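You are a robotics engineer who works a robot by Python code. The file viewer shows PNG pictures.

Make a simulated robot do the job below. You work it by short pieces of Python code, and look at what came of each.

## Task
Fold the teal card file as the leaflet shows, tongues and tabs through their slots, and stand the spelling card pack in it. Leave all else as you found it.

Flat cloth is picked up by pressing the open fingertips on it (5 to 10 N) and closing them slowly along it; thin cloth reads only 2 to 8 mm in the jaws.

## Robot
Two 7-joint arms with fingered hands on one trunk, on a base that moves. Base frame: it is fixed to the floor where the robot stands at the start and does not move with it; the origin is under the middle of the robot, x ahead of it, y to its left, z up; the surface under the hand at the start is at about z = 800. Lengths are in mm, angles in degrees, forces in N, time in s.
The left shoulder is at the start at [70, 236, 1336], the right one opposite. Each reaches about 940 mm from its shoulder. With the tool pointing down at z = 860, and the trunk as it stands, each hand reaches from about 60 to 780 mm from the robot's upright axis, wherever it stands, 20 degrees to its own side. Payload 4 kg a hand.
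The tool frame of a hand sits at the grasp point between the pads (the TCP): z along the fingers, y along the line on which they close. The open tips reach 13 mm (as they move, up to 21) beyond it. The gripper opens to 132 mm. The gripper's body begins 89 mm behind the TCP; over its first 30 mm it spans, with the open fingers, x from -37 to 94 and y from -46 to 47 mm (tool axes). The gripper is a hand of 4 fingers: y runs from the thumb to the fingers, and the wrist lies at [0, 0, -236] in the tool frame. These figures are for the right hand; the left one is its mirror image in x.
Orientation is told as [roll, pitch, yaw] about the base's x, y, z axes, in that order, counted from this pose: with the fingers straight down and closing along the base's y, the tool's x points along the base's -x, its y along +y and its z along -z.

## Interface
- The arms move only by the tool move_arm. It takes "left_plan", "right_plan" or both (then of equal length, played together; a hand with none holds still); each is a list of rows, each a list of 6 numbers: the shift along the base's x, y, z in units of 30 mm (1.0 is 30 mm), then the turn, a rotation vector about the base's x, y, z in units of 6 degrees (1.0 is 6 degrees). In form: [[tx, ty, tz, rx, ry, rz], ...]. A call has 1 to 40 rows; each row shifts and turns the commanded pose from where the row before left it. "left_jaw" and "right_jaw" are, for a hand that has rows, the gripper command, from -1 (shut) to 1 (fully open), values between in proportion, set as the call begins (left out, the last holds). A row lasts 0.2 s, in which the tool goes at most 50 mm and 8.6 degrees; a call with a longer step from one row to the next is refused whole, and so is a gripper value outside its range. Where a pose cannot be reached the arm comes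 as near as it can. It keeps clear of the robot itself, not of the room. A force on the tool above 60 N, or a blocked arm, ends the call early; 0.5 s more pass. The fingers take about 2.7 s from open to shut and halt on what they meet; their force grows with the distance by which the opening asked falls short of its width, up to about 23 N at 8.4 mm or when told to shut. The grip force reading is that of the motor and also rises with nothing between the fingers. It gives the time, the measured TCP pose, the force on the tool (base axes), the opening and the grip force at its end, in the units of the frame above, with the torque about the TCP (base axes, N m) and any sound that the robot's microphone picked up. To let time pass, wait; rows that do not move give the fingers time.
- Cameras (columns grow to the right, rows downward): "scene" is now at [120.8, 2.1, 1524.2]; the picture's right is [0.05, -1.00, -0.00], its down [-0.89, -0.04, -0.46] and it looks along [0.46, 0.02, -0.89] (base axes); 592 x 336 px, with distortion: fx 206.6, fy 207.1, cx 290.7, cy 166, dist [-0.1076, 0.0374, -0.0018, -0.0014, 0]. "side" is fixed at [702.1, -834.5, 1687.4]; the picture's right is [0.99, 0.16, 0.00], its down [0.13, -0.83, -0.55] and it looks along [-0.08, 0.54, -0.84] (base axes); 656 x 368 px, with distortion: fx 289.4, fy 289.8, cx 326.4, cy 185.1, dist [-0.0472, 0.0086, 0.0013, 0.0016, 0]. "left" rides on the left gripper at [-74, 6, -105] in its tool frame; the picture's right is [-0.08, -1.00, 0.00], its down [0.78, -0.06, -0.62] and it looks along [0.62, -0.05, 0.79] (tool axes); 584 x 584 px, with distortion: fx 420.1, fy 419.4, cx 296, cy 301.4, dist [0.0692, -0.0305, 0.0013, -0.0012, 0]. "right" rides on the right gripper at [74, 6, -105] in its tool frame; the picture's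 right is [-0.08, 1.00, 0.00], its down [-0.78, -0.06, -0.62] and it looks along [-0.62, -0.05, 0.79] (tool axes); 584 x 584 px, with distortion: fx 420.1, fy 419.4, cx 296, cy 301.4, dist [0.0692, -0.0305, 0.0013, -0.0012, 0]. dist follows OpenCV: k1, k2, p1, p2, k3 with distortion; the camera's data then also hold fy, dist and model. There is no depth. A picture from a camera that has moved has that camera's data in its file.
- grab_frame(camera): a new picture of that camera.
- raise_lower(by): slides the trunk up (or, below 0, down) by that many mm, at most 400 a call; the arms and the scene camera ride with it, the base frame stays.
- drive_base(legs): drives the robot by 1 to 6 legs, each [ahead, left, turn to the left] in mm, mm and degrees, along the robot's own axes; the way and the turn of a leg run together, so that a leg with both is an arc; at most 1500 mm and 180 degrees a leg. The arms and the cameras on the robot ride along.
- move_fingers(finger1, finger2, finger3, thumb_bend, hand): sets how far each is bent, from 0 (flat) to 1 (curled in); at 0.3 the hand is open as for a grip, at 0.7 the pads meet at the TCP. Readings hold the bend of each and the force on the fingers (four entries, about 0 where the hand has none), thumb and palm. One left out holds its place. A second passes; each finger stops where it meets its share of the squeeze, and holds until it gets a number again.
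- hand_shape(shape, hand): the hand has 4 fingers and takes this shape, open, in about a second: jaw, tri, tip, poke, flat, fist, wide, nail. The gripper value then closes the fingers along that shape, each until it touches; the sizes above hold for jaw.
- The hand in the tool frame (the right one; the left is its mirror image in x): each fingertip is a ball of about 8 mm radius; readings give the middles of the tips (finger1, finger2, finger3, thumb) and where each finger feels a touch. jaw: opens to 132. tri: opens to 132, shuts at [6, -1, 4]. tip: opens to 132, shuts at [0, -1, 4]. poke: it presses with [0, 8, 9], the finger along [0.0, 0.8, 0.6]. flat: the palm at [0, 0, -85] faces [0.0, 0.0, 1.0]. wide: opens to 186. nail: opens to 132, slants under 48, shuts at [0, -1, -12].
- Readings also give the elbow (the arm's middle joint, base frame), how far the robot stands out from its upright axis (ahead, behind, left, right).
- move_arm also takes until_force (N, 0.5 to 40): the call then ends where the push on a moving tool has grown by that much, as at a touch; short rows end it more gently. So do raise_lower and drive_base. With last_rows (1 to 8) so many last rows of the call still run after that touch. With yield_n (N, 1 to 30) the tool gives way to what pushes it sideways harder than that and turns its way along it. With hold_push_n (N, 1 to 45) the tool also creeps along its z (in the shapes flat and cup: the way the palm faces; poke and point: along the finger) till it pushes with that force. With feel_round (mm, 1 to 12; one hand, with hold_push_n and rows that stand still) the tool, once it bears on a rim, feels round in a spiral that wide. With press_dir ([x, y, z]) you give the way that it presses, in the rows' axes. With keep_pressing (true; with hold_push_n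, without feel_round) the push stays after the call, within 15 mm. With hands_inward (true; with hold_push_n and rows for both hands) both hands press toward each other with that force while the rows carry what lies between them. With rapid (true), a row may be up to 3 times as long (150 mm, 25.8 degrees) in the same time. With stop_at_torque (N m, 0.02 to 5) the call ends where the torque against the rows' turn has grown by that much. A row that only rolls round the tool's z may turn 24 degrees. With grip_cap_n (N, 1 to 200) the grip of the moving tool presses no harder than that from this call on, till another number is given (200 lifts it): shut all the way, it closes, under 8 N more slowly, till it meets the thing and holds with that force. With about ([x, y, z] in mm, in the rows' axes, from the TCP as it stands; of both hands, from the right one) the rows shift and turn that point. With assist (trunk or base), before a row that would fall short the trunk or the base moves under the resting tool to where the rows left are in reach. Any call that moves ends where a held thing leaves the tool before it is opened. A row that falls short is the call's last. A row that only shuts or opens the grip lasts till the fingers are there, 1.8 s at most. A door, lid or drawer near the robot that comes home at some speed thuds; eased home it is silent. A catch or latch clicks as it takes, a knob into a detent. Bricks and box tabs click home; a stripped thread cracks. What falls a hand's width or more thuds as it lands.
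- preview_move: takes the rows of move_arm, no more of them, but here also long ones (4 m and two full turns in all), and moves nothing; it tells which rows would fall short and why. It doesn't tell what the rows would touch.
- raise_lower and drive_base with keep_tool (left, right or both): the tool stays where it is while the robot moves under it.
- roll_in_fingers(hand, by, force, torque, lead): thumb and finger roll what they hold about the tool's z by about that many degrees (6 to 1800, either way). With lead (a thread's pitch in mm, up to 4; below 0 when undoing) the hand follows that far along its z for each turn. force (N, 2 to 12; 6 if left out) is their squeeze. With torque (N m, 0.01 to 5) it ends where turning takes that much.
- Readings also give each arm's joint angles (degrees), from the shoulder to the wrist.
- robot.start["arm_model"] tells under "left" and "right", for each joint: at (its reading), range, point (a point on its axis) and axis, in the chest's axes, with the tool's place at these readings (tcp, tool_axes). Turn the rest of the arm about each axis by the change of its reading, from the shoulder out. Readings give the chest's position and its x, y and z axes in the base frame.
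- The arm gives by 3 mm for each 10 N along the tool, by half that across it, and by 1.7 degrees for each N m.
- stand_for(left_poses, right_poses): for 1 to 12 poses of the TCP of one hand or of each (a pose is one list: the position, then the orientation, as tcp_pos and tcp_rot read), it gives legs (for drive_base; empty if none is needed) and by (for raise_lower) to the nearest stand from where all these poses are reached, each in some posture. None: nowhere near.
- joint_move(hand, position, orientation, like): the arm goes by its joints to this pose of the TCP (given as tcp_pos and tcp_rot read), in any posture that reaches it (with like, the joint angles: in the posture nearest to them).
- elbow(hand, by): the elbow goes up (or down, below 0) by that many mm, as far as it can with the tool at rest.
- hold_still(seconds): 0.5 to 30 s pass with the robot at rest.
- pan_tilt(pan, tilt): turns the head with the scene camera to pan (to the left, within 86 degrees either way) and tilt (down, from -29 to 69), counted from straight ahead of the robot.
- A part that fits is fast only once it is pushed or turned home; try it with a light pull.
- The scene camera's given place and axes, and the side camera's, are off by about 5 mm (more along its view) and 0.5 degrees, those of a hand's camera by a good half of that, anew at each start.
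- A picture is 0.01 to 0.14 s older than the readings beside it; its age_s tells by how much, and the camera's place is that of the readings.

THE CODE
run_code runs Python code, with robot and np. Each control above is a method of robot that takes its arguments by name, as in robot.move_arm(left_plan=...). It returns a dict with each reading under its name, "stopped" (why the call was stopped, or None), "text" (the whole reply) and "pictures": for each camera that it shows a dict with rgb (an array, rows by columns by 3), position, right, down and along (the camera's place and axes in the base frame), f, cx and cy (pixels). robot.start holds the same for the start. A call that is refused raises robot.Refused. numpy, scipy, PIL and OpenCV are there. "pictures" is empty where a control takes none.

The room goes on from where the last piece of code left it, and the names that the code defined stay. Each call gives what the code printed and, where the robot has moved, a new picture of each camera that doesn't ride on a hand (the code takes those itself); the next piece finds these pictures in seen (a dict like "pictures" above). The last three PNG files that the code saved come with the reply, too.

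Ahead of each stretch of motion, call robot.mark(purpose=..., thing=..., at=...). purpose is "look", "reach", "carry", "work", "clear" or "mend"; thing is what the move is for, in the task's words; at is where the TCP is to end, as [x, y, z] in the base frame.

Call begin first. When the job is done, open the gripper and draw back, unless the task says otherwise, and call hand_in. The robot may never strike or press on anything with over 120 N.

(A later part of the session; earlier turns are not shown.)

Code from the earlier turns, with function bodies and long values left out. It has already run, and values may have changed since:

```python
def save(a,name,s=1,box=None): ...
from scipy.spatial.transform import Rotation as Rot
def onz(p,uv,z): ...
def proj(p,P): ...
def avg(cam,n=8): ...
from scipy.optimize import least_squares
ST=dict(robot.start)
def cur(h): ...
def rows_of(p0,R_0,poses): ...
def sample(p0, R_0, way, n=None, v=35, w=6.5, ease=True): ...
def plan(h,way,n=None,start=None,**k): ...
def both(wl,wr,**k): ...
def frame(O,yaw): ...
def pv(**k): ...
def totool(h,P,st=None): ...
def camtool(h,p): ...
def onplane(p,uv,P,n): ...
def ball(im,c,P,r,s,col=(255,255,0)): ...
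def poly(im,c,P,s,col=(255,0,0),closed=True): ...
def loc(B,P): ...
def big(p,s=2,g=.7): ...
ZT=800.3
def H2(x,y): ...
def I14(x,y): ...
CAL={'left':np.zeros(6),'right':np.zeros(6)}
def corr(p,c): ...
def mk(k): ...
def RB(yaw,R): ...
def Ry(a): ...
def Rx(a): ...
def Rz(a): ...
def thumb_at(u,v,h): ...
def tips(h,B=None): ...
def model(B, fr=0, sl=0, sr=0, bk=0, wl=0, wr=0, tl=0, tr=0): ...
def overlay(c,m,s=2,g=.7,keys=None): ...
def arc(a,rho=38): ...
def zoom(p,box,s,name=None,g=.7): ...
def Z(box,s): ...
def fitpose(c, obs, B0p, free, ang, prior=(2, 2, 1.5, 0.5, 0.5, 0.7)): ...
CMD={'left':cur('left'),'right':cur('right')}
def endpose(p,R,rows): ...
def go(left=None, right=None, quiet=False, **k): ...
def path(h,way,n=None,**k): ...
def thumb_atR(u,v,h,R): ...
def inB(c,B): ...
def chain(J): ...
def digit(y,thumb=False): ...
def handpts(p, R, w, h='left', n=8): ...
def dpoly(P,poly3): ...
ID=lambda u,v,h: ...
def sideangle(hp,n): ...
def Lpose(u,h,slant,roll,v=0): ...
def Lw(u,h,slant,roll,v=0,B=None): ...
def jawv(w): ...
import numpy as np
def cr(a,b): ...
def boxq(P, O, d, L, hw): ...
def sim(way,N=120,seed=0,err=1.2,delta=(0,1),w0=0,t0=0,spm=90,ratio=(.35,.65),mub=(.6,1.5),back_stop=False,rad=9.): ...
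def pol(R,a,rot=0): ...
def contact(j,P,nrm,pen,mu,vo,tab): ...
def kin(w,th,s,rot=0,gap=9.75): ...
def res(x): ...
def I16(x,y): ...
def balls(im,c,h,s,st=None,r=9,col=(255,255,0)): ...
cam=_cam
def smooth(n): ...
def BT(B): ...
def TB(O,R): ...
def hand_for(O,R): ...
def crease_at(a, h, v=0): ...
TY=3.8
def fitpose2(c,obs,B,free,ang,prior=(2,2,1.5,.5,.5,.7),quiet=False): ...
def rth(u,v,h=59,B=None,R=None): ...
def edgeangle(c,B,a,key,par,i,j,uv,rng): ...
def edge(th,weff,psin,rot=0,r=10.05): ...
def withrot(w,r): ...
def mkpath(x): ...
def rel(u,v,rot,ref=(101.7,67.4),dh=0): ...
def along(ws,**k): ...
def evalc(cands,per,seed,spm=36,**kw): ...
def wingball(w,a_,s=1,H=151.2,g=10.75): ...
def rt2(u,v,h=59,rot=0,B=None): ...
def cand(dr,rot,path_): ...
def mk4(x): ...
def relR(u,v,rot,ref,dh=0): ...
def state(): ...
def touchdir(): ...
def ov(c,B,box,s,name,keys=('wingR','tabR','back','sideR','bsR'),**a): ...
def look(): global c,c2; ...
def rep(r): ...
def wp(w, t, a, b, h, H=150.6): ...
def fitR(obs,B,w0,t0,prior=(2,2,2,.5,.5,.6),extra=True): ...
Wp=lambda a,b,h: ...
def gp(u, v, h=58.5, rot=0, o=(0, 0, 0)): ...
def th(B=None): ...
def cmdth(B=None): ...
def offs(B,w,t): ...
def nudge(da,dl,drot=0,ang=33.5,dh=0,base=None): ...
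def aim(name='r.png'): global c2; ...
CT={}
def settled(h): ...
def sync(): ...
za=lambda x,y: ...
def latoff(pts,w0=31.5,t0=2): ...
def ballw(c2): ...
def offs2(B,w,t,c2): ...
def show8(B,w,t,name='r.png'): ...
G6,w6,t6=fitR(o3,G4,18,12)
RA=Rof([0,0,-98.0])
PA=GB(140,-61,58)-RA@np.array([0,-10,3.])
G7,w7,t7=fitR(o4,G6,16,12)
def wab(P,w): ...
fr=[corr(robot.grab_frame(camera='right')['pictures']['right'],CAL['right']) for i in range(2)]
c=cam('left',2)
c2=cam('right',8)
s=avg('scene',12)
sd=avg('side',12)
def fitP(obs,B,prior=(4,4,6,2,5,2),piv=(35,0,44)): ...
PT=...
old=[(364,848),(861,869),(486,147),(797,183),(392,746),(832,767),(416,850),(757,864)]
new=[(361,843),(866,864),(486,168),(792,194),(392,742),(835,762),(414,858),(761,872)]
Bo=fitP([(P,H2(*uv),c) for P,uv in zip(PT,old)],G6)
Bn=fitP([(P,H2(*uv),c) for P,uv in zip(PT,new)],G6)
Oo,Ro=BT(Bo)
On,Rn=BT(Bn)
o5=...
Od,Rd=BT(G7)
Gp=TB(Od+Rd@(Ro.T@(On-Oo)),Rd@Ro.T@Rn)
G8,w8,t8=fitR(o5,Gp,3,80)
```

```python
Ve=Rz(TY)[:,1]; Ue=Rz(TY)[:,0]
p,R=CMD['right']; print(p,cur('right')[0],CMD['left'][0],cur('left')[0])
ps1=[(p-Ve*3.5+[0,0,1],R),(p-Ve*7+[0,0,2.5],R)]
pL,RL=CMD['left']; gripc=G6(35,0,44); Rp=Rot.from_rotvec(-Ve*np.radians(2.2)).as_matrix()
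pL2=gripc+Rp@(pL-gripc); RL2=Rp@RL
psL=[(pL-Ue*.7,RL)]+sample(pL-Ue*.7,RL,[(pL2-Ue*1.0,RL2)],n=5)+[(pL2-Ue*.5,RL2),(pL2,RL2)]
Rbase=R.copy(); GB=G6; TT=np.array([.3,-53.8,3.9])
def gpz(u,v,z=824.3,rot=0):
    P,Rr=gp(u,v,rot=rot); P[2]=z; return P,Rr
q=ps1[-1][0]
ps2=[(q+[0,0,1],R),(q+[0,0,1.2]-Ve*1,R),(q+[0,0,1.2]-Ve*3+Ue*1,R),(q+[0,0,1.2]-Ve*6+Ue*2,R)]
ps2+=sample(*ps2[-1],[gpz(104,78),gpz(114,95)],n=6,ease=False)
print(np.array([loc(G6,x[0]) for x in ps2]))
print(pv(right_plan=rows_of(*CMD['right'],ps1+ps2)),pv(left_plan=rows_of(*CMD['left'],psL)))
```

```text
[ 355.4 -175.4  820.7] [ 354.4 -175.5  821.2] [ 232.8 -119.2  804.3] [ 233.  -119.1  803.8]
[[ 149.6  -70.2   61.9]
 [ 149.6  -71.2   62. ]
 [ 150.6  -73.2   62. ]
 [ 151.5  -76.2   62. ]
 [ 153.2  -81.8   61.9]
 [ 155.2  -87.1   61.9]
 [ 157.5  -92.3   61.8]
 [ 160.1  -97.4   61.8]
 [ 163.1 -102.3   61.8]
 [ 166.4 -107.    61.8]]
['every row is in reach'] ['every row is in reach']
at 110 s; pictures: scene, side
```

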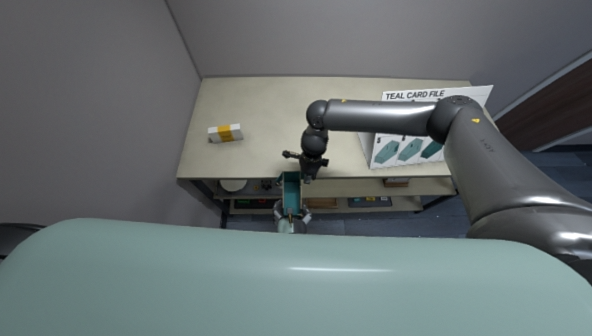

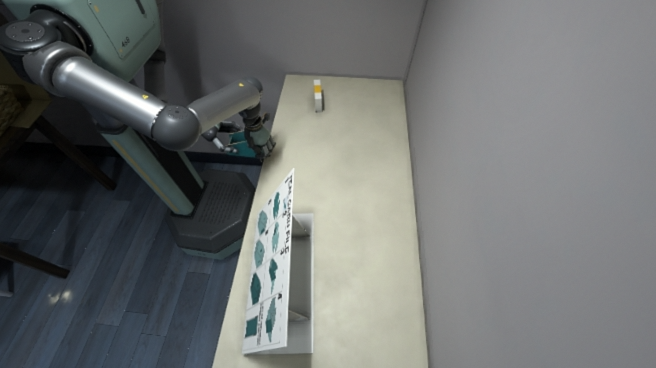

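```python
ps1=[(p-Ve*3+[0,0,1],R),(p-Ve*5.5+[0,0,2.8],R)]
robot.mark(purpose='mend',thing='teal card file right tab',at=[float(x) for x in ps2[-1][0]])
r=go(right=ps1,quiet=True); print(ST['right_finger forces'],ST['right_fingertips'])
r=go(left=psL,right=ps2,right_jaw=jawv(90),quiet=True); rep(r); print(ST['right_fingertips'],th(),cmdth())
c2=cam('right',10); save(big(c2,2,.55),'R.png'); c=cam('left',6); save(big(c,2,.6),'l.png')
```

```text
t 110.9 stopped None
  + left_touch [[-22.6, 30.1, 4.5], [0.1, 29.4, 4.9], [23.8, 30.3, 3.5], [0.3, -35.4, 4.4]]
  + right joints allow a turn about the tool's z of [0.0, -360.0]
[0.0, 0.0, 0.1, 0.0, 0.2, 0.1] [[22.9, 11.6, 5.7], [-0.9, 12.2, 5.1], [-22.5, -7.7, -8.3], [-0.2, -9.2, 3.6]]
t 113.2 stopped None
  + left_touch [[-23.4, 30.8, 4.2], [-0.1, 30.5, 5.3], [22.9, 30.3, 3.8], [-0.6, -34.6, 4.2]]
  + left joints allow a turn about the tool's z of [260.0, -40.0]
  + right joints allow a turn about the tool's z of [10.0, -360.0]
None [112.7  95.    0.7] None [0.0, 0.0, 0.0, 0.1, 0.1, 0.1] [0.2, -0.6, -0.3] [-3.3, -1.1, 0.5] [72.6, 24.1, -102.5, 94.0, -71.1, -17.4, 166.6] None
[[22.7, 53.5, 4.7], [-0.4, 52.7, 5.3], [-23.4, 52.1, 6.0], [-0.5, -53.7, 4.3]] [112.4  96.8  56.9] [114.   95.   57.4]
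at 113 s; pictures: scene, side, R.png, l.png
```

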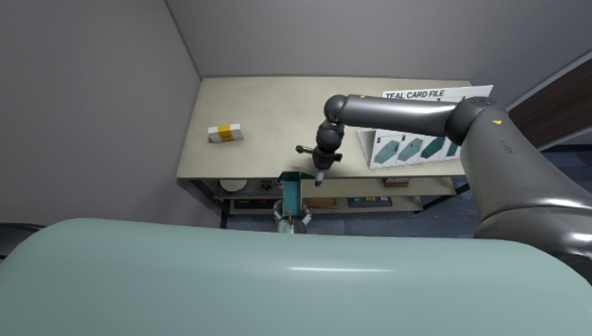

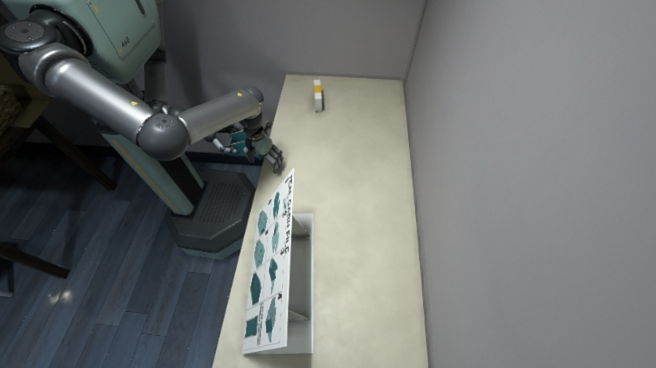

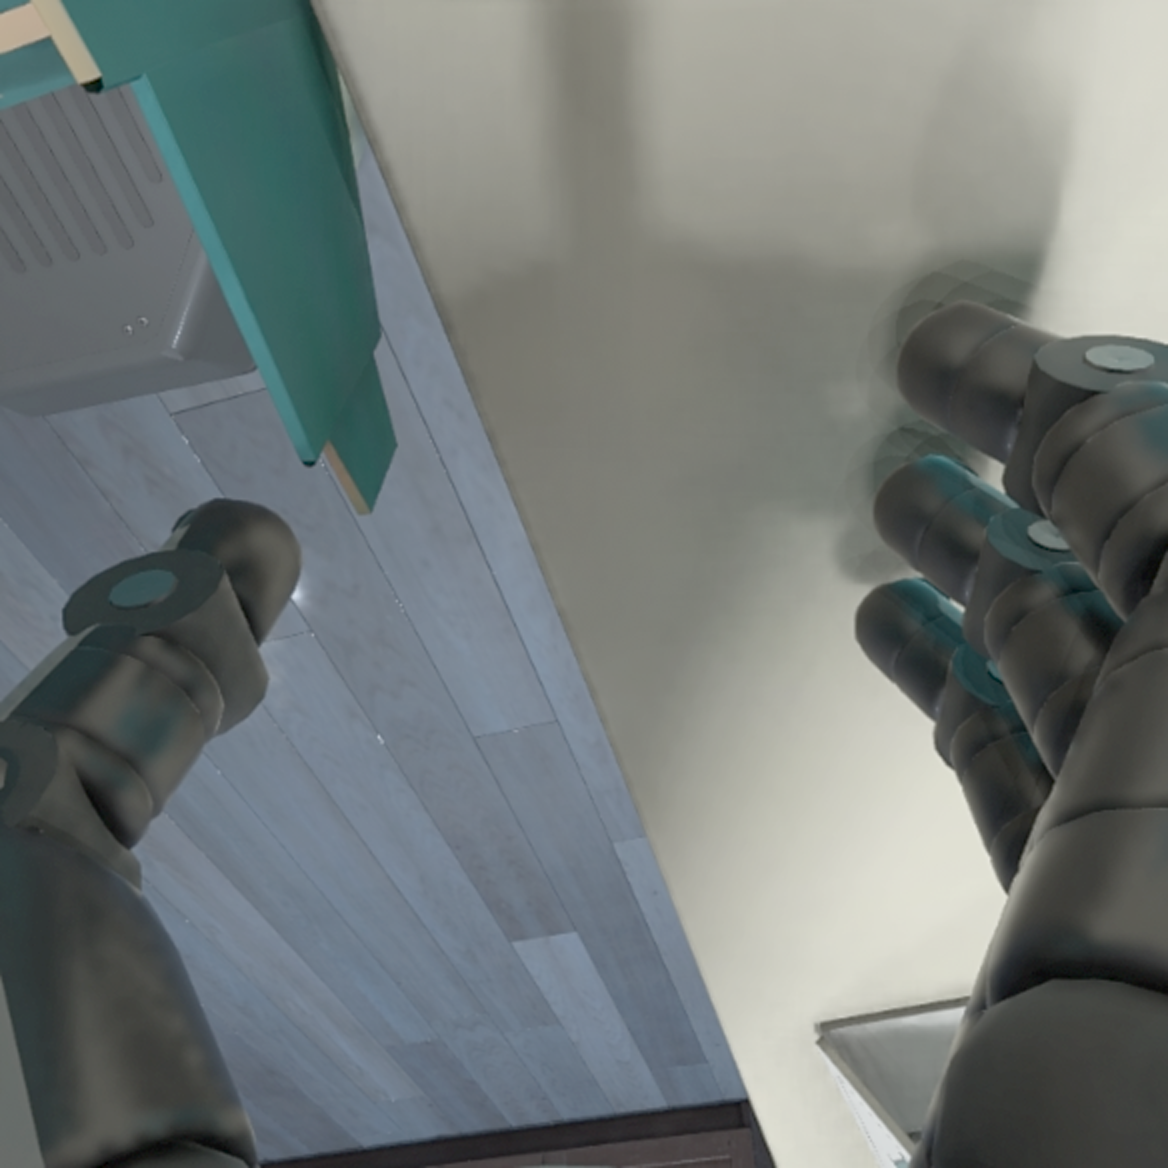

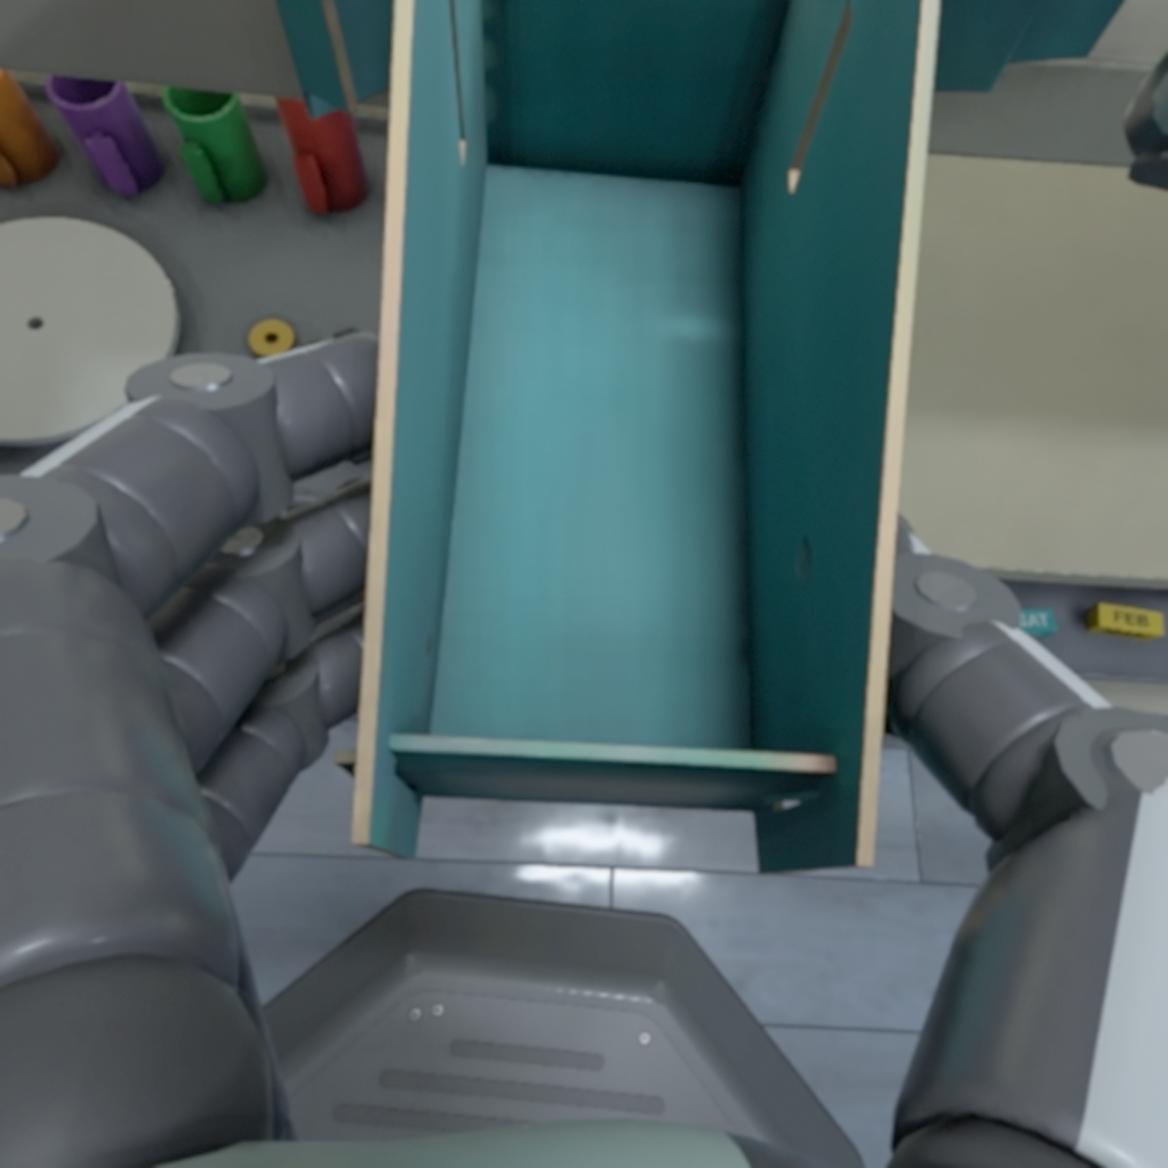

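```python
o6=[((149.5,-30.9,96.1),H2(41,2),c2),((150.6,-34.8,96.5),H2(90,82),c2),(Wp(0,0,88.4),H2(138,80),c2),(Wp(40,0,78.2),H2(309,461),c2),(Wp(53.3,0,68.7),H2(366,513),c2),
    (Wp(40.01,-1.1,72.4),H2(329,442),c2),(Wp(53.3,-1.1,47.9),H2(397,445),c2),(Wp(40,-1.1,38.6),H2(382,335),c2),(Wp(40.01,-1.1,44.9),H2(374,353),c2)]
G9,w9,t9=fitR(o6,G6,10,-5,prior=(1.5,1.5,1.5,.4,.4,.5)); print(w9,t9,G9(150.6,-60,60),G6(150.6,-60,60),G7(150.6,-60,60)); print(th(G9),cmdth(G9),offs2(G9,w9,t9,c2))
print('table edge',loc(G9,onz(c2,[H2(313,0),H2(770,1167)],ZT)))
```

```text
d [ 0.1 -3.  -3.   0.8 -0.6 -0.1 13.2 -6.5] res [9.6 0.6 5.1 1.4 1.2 1.3 1.5 1.5 0.3]
13.221444716731186 -6.525456640764361 [ 356.3 -175.2  819.4] [ 356.  -172.1  822.2] [ 357.  -171.8  819.5]
[112.4  93.8  60.7] [114.  92.  61.] [ 10.   26.2  58.9 112.7  94. ]
table edge [[ 153.3  -33.9   40.8]
 [ 145.9 -419.8   41.9]]
at 113 s; pictures: none, as the robot has not moved
```

```python
PB=PA+Ve*.5; ps=path('right',[(PB,RA)],n=7); ps+=[(PB,RA),(PB-[0,0,2.5],RA),(PB-[0,0,5.3],RA)]
print(pv(right_plan=rows_of(*CMD['right'],ps)))
robot.mark(purpose='mend',thing='teal card file right tab',at=[float(x) for x in ps[-1][0]])
r=go(right=ps,right_jaw=jawv(10),quiet=True); rep(r); print(ST['right_tcp_pos'],ST['right_bend'],ST['right_fingertips']); print(tips('right',GB))
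c2=cam('right',10); save(big(c2,2,.55),'R.png'); zoom(c2,(200,220,400,380),6,'r.png',.5)
```

```text
['every row is in reach']
t 115.6 stopped None
  + left_touch [[-22.5, 30.4, 3.7], [0.2, 30.5, 5.6], [23.0, 30.3, 5.0], [-0.1, -35.7, 4.7]]
  + right joints allow a turn about the tool's z of [0.0, -360.0]
None [137.7  58.7  -2.9] None [0.1, 0.0, 0.0, 0.1, 0.2, 0.0] [0.3, 0.4, -0.1] [-2.7, 0.0, 0.6] [70.9, 18.2, -101.8, 93.1, -72.8, -19.3, 171.8] None
[356.8, -175.6, 820.0] [0.68, 0.67, 0.68, 0.67] [[22.4, 12.3, 4.8], [-0.1, 12.4, 5.4], [-22.7, 11.9, 5.2], [-0.2, -13.6, 3.3]]
[[168.  -44.2  53.4]
 [163.3 -66.2  52.5]
 [158.  -88.2  52.4]
 [137.9 -60.8  54.3]]
at 116 s; pictures: scene, side, R.png, r.png
```

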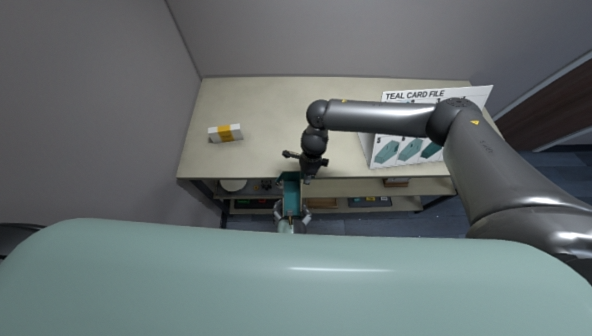

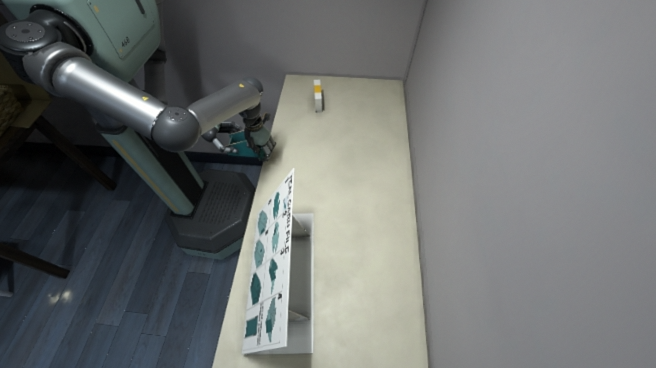

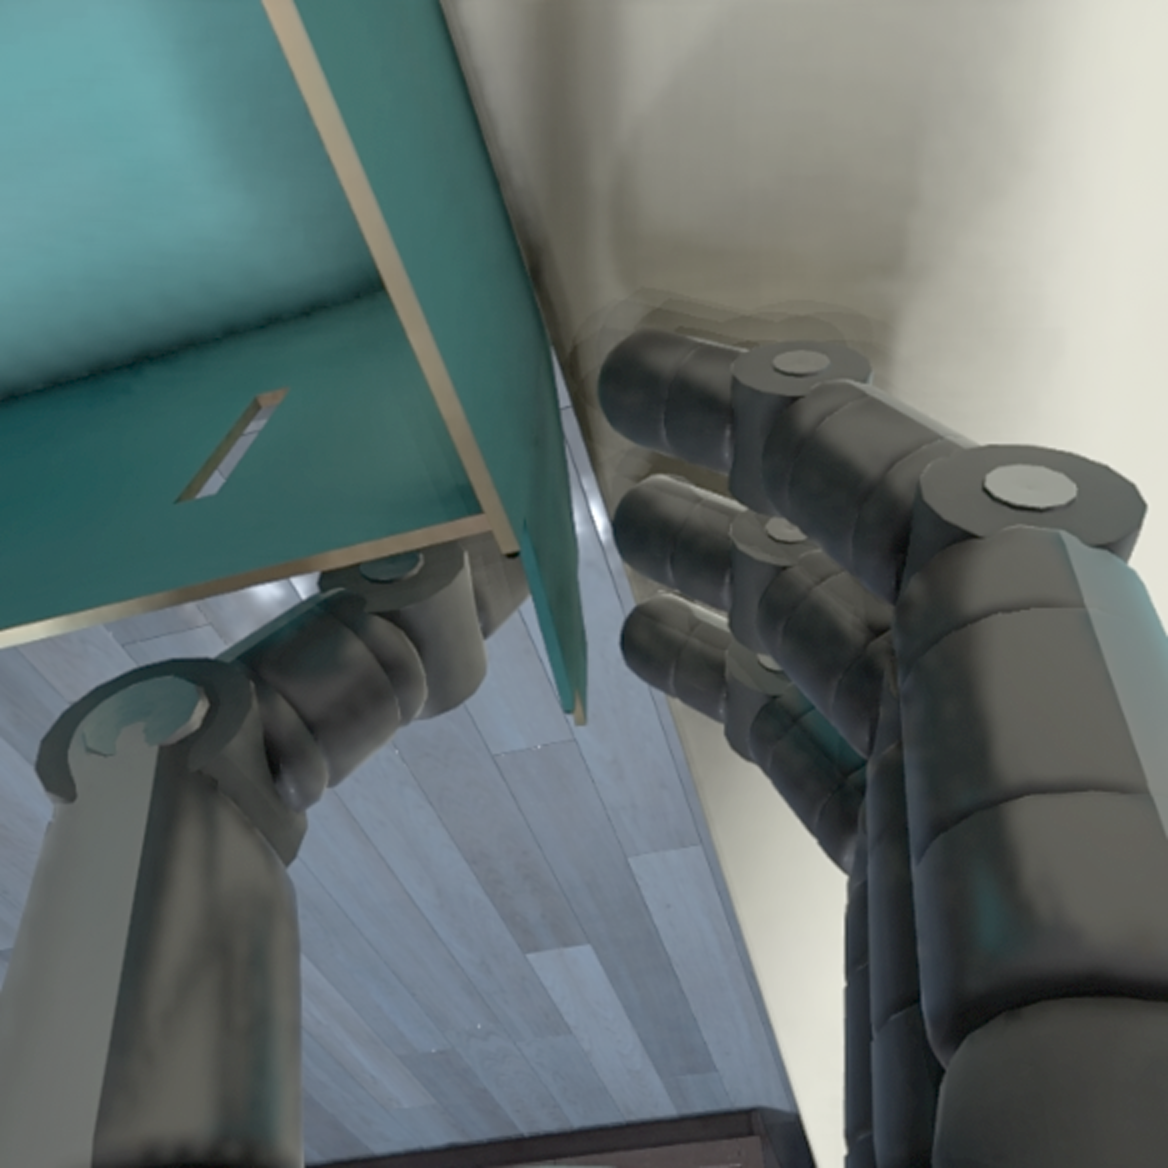

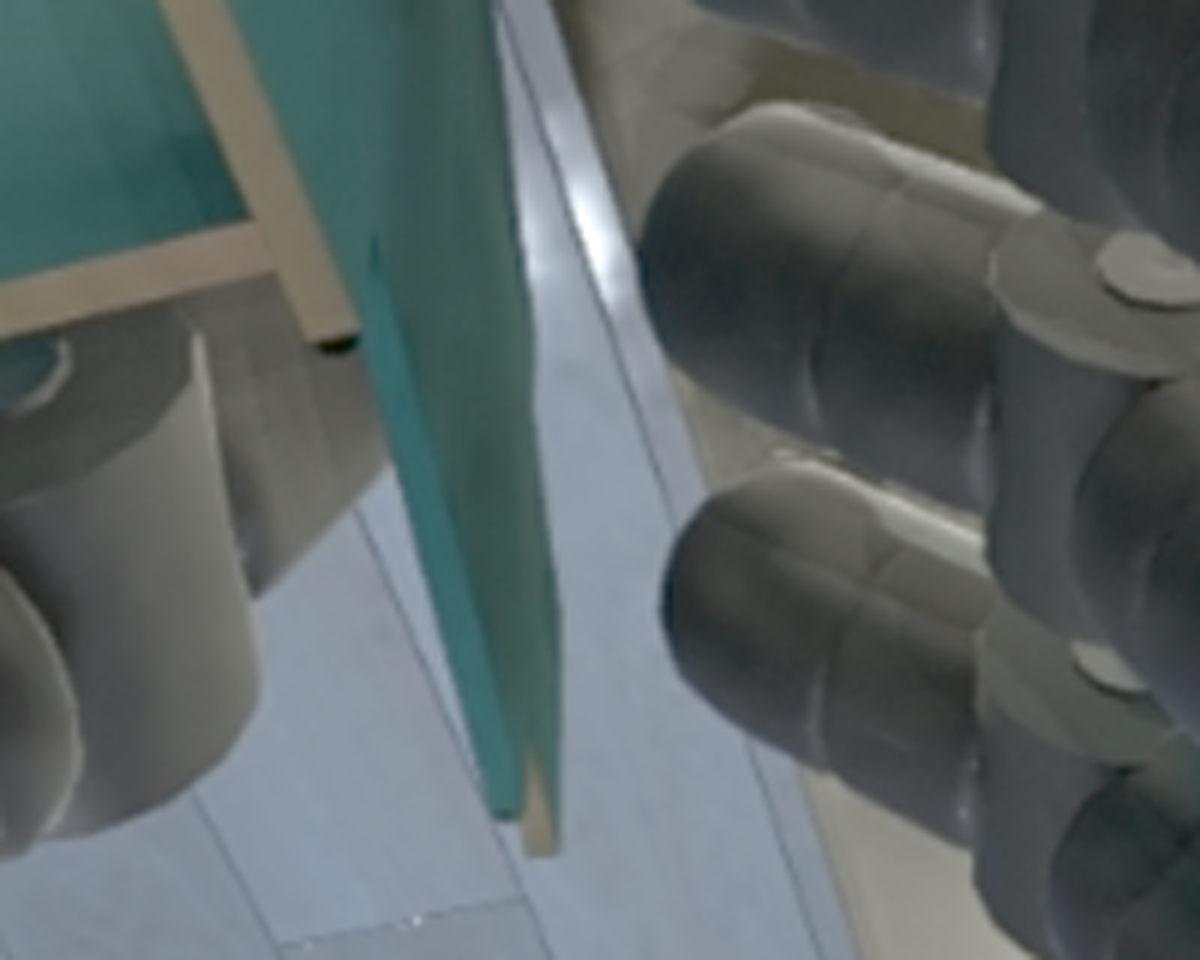

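```python
CT['right']=(np.array([74,6,-105.]),CT['right'][1]); CT['left']=(np.array([-74,6,-105.]),CT['left'][1])
zr=Z((200,220),6)
o7=[((108,-30.9,43.1),H2(256,397),c2),((113.6,-30.9,43.1),H2(289,389),c2),((113.6,-30.9,75.1),H2(213,494),c2),((108,-30.9,75.1),H2(174,504),c2),
    (Wp(40,0,78.2),zr(506,818),c2),(Wp(53.3,0,68.7),zr(542,856),c2),(Wp(53.3,-1.1,47.9),zr(560,605),c2),
    ((149.5,-30.9,96.1),zr(250,221),c2),((150.6,-34.8,96.5),zr(333,338),c2)]
G10,w10,t10=fitR(o7,G7,8,-5); print(w10,t10); sync(); print(wab(tips('right',G10),w10)); print(tips('right',G10)); print(wab(tips('right',G10),1))
```

```text
d [-0.3  0.3  0.5 -0.3 -0.5 -0.8  9.7 -0.2] res [1.  1.8 1.9 1.5 0.5 1.1 0.3 0.5 3.1]
9.745257274347098 -0.21218053816744092
[[  5.5 -16.6  55.2]
 [ 27.9 -15.6  54.4]
 [ 50.5 -14.   54.5]
 [ 26.8  10.4  56.2]]
[[166.  -43.2  55.2]
 [161.3 -65.2  54.4]
 [155.9 -87.1  54.5]
 [135.8 -59.6  56.2]]
[[  7.9 -15.6  55.2]
 [ 30.  -11.2  54.4]
 [ 52.   -6.2  54.5]
 [ 24.9  14.3  56.2]]
at 116 s; pictures: none, as the robot has not moved
```

```python
q,R=CMD['right']; Rbase=R.copy()
ps2=[(q,R),(q+[0,0,1],R),(q+[0,0,2.5],R),(q+[0,0,4],R),(q+[0,0,4.5]-Ve*3,R)]
ps2+=sample(*ps2[-1],[gpz(101,70,823.5),gpz(109,88,823.5),gpz(119,97,823.5)],n=7,ease=False)
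print(pv(right_plan=rows_of(*CMD['right'],ps2)))
robot.mark(purpose='work',thing='teal card file right tab',at=[float(x) for x in q])
r1=robot.move_fingers(hand='right',finger3=.775,thumb_bend=.7)
f1=robot.grab_frame(camera='right')['pictures']['right']
robot.mark(purpose='reach',thing='teal card file right tab',at=[float(x) for x in ps2[-1][0]])
r=go(right=ps2,right_jaw=jawv(90),quiet=True); rep(r)
print(r1['clock'],r1['right_fingertips'],r1['right_finger forces'],r1.get('right_touch'),r1['right_bend']); print(th(),cmdth())
zoom(f1,(180,220,400,400),4,'r.png',.5)
c2=cam('right',10); save(big(c2,2,.55),'R.png'); c=cam('left',6); save(big(c,2,.6)[:600],'l.png')
```

```text
['every row is in reach']
t 121.9 stopped None
  + left_touch [[-22.8, 30.1, 3.6], [0.4, 29.9, 4.8], [23.6, 29.8, 3.8], [-0.3, -35.2, 3.1]]
  + right joints allow a turn about the tool's z of [10.0, -360.0]
None [120.   93.9   0.5] None [0.0, 0.0, 0.0, 0.0, 0.0, 0.0] [1.0, -0.9, 0.1] [-3.0, 0.0, -0.3] [72.7, 23.8, -102.4, 92.6, -70.9, -16.8, 165.6] None
117.0 [[22.4, 12.3, 4.8], [-0.3, 13.6, 4.7], [-23.6, -10.0, -8.7], [-0.4, -6.7, 3.2]] [0.0, 0.0, 0.7, 0.0, 2.7, 0.0] [None, None, [-16.1, -8.2, -9.7], [2.0, 0.9, 2.5]] [0.67, 0.67, 0.81, 0.71]
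[119.7  95.9  56.8] [119.   97.   56.6]
at 122 s; pictures: scene, side, r.png, R.png, l.png
```

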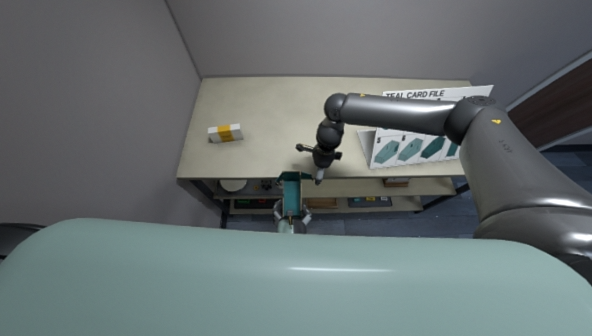

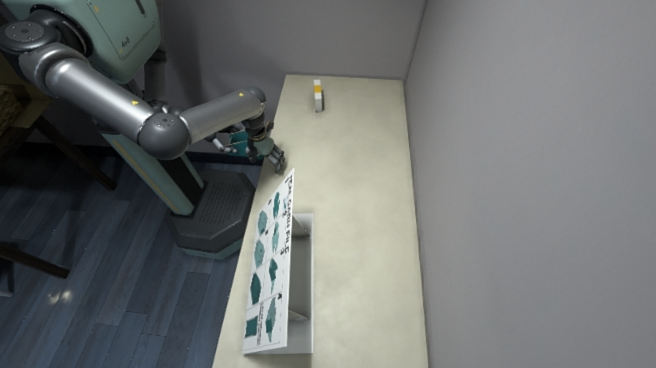

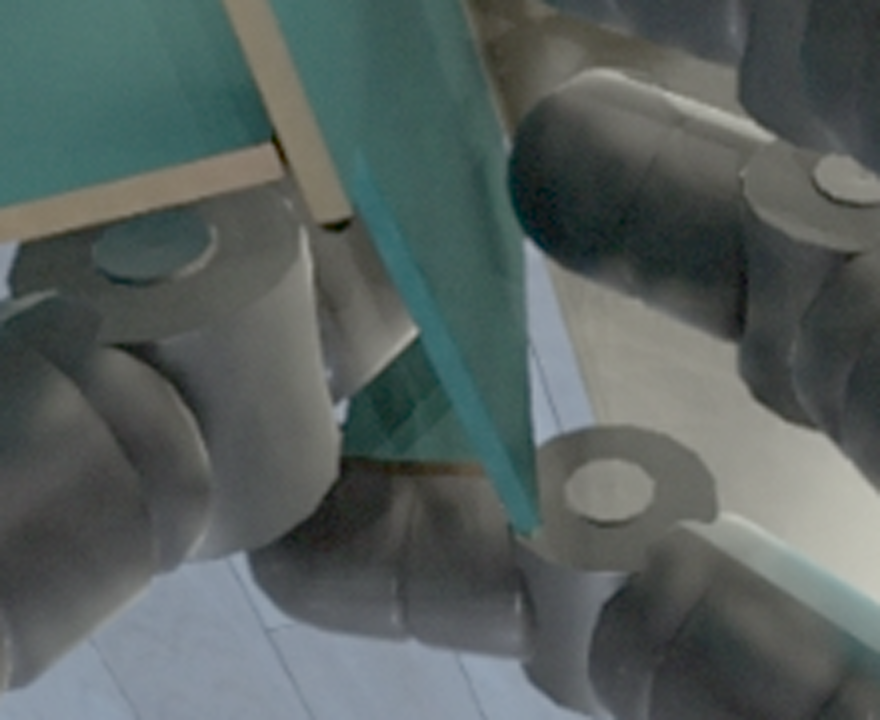

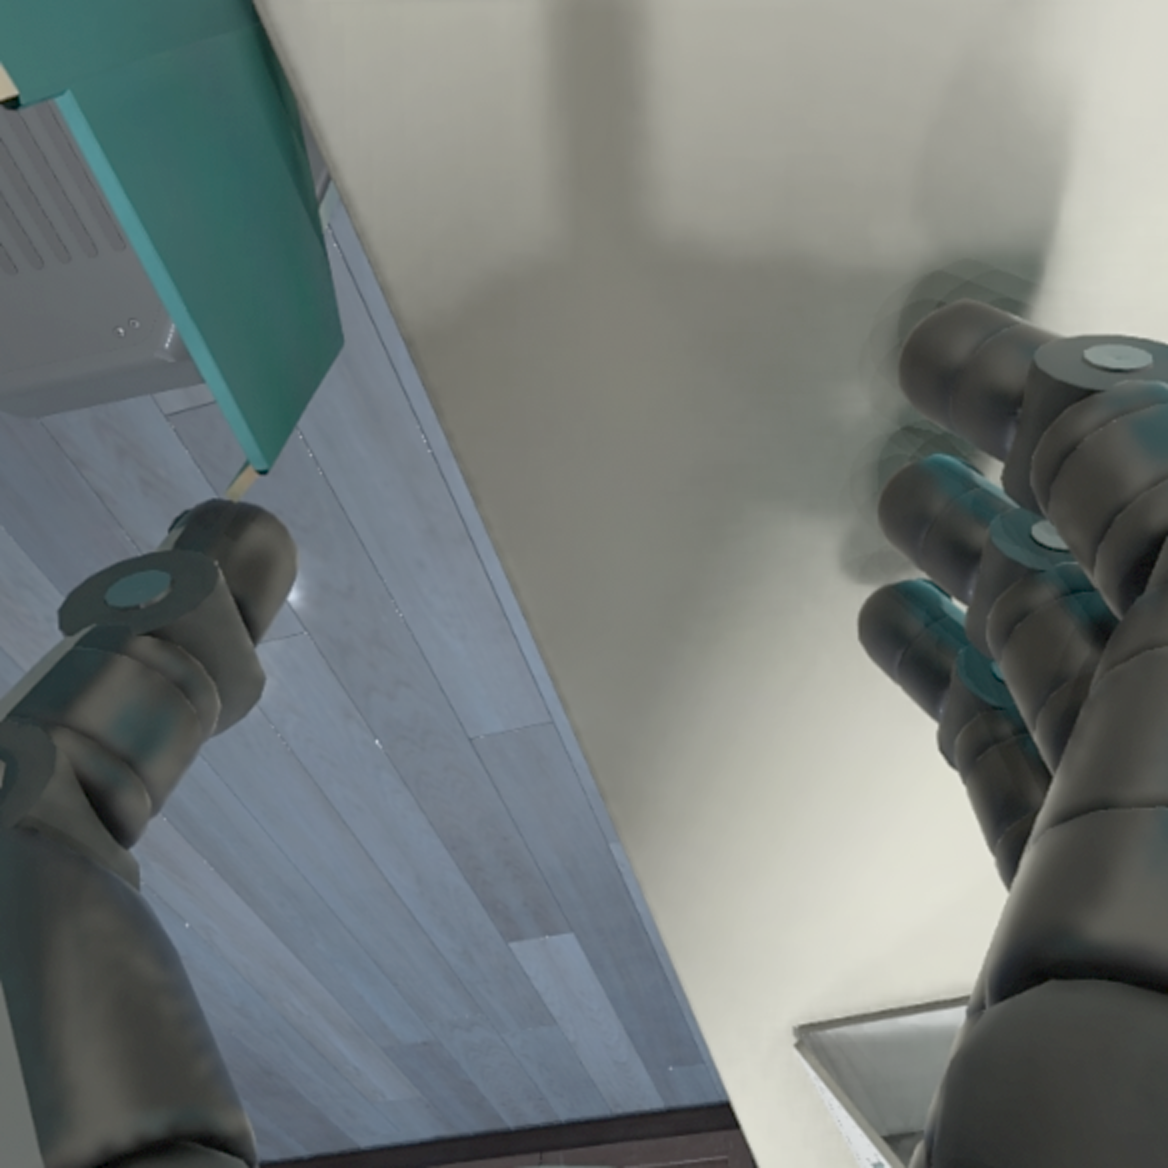

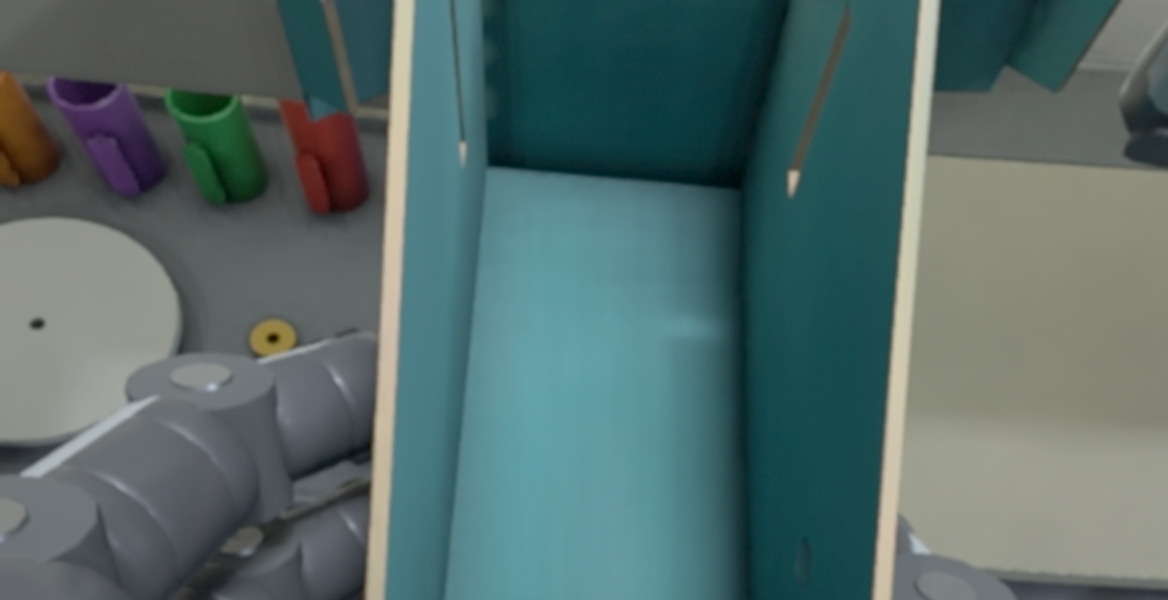

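```python
zoom(c2,(90,190,170,290),10,'r.png',.5)
o8=[((150.6,-34.8,96.5),H2(8,100),c2),(Wp(0,0,88.4),H2(63,95),c2),(Wp(40,0,78.2),H2(260,470),c2),(Wp(53.3,0,68.7),H2(231,499),c2),(Wp(40,-1.1,38.6),H2(344,342),c2),(Wp(0,-1.1,28.4),H2(283,70),c2)][:5]
G11,w11,t11=fitR(o8,G9,12,45,prior=(2,2,1.,.3,.3,.4)); print(w11,t11,offs2(G11,w11,t11,c2),wp(w11,t11,53.3,0,58))
oL2=[(Wp(40,1.1,38.6),H2(990,91),c),(Wp(40.01,1.1,44.9),H2(1008,66),c),(Wp(53.3,1.1,47.9),H2(1057,92),c),((108,-30.9,43.1),H2(792,197),c),((149.5,-30.9,2.2),H2(742,187),c),((149.5,30.9,2.2),H2(486,168),c)]
print(fitR(oL2,G6,12,45,prior=(3,3,3,1,1,1))[1:])
print(cmdth(G11),th(G11))
```

```text
d [ 1.   1.2 -0.9  0.1 -0.1  0.  12.9 46.6] res [1.2 3.6 0.2 0.2 0.7]
12.945516629951488 46.579891558865505 [ 16.5  -6.4  59.8 119.2  94.6] (np.float64(130.1763634277679), np.float64(-80.72851903393524), 59.1)
d [-0.6 -3.2 -0.7  0.6 -2.  -0.1 13.4 44.4] res [1.1 3.2 1.  0.3 1.8 0.5]
(np.float64(13.35502624910394), np.float64(44.35211230311265))
[118.   95.1  61.3] [118.6  94.   61.5]
at 122 s; pictures: r.png
```

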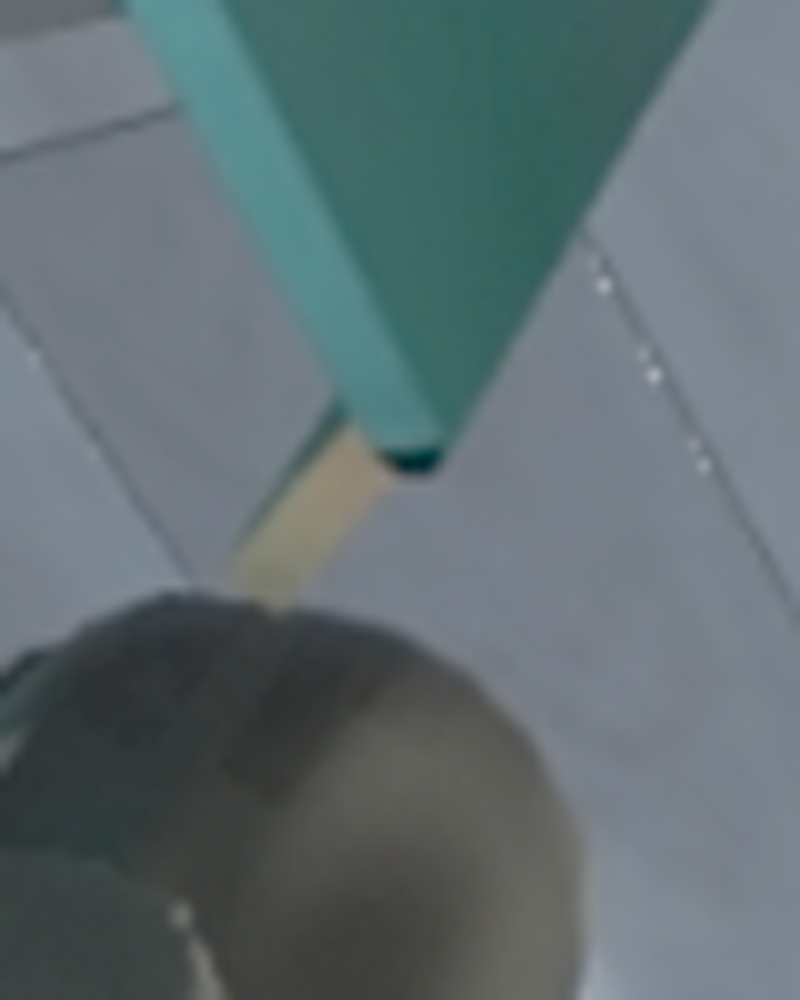

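```python
GB=G11; O11=cmdth()-np.array([119.2,94.6,59.8]); zc=CMD['right'][0][2]; print(O11,zc)
def gq(u,v,rot=0,dz=0):
    P,Rr=gp(u+O11[0],v+O11[1],rot=rot); P[2]=zc+dz; return P,Rr
W=[(121.6,94.3),(123.8,92.8),(125.6,89.8),(127.4,86.6),(129.8,83.4),(131.5,79.8),(133.3,76.2),(135.2,73.2),(136.4,71.4)]
ps=[gq(*w) for w in W]
robot.mark(purpose='work',thing='teal card file right tab',at=[float(x) for x in ps[-1][0]])
r=go(right=ps,quiet=True,until_force=7); rep(r); print(th(),cmdth())
c2=cam('right',6); zoom(c2,(40,120,260,340),4,'r.png',.5); c=cam('left',6); save(big(c,2,.6)[:600],'l.png')
```

```text
[-1.2  0.5  1.5] 823.5
t 124.2 stopped None
  + left_touch [[-22.7, 30.1, 4.7], [0.0, 29.7, 5.3], [23.0, 30.2, 3.5], [-0.6, -35.2, 3.0]]
  + right_touch [None, None, None, [7.4, -49.1, 3.0]]
  + right joints allow a turn about the tool's z of [10.0, -360.0]
None [135.6  70.9   1. ] (139, 8.6) [0.0, 0.0, 0.0, 0.1, 0.9, 0.1] [-0.5, -0.7, -0.8] [-2.2, -0.4, 0.4] [72.8, 19.3, -101.6, 87.3, -71.6, -15.6, 164.9] None
[134.5  71.1  62.1] [135.2  71.9  61.2]
at 124 s; pictures: scene, side, r.png, l.png
```

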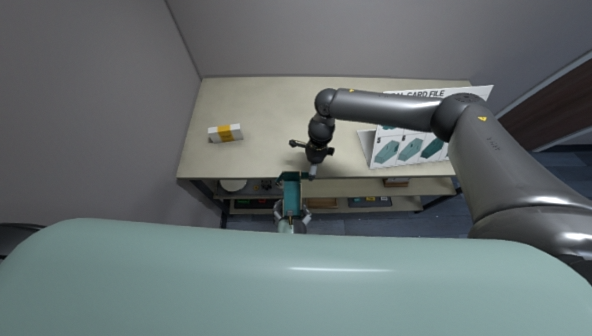

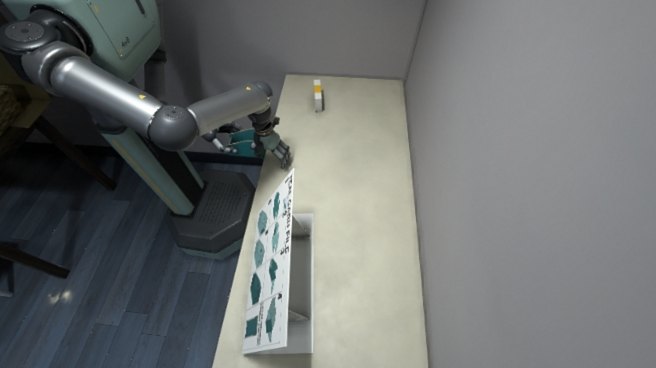

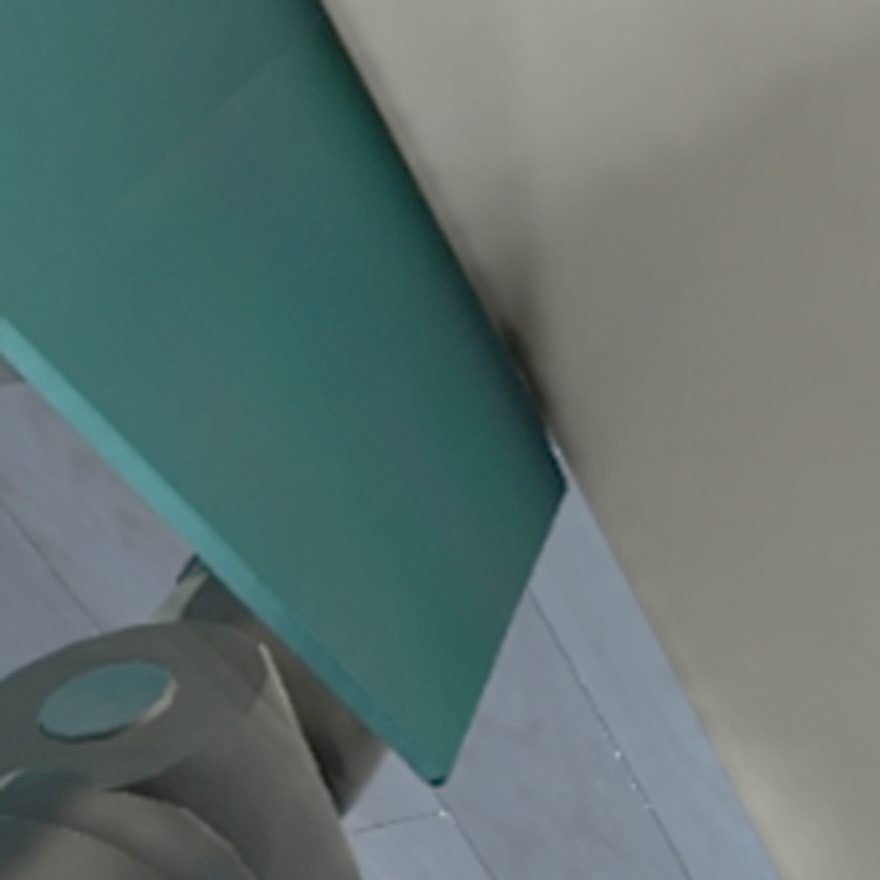

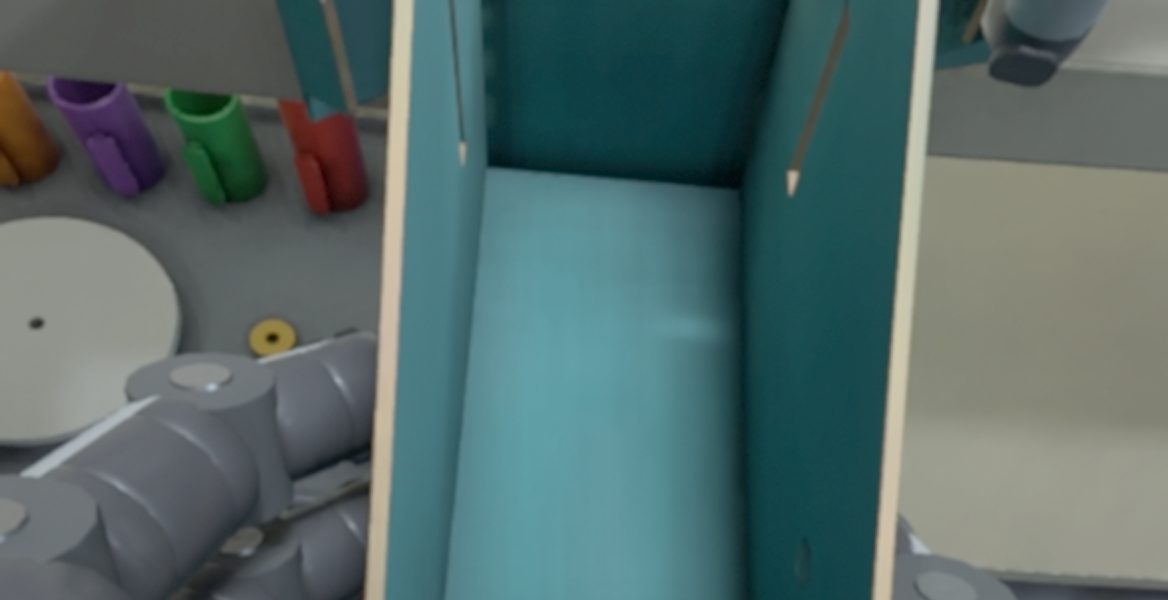

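```python
W=[(138.2,68.8),(140,66.8),(141.7,65.8),(143.2,65.3),(144.4,65),(144.4,65),(144.4,65)]
ps=[gq(*w) for w in W]
robot.mark(purpose='work',thing='teal card file right tab',at=[float(x) for x in ps[-1][0]])
r=go(right=ps,quiet=True,until_force=4.5); rep(r); print(th(),cmdth())
c2=cam('right',6); zoom(c2,(0,100,260,360),4,'r.png',.5); c=cam('left',6); zoom(c,(424,0,584,110),6,'l.png',.5)
```

```text
t 125.8 stopped None
  + left_mean force [-2.24, 0.49, -0.2]
  + left_touch [[-23.0, 30.6, 3.3], [0.1, 30.4, 4.9], [23.1, 29.8, 3.9], [0.0, -35.2, 4.1]]
  + right_mean force [-2.13, -1.56, 0.56]
  + right_touch [None, None, None, [2.4, -49.2, 2.6]]
  + right joints allow a turn about the tool's z of [10.0, -360.0]
None [139.1  65.4   0.3] (174, 7.5) [0.1, 0.1, 0.0, 0.1, 2.7, 0.0] [-2.2, -2.2, -0.1] [-1.9, -0.1, 0.0] [72.7, 17.9, -101.5, 84.9, -71.6, -15.0, 164.1] None
[138.   65.6  61.4] [143.2  65.5  61.2]
at 126 s; pictures: scene, side, r.png, l.png
```

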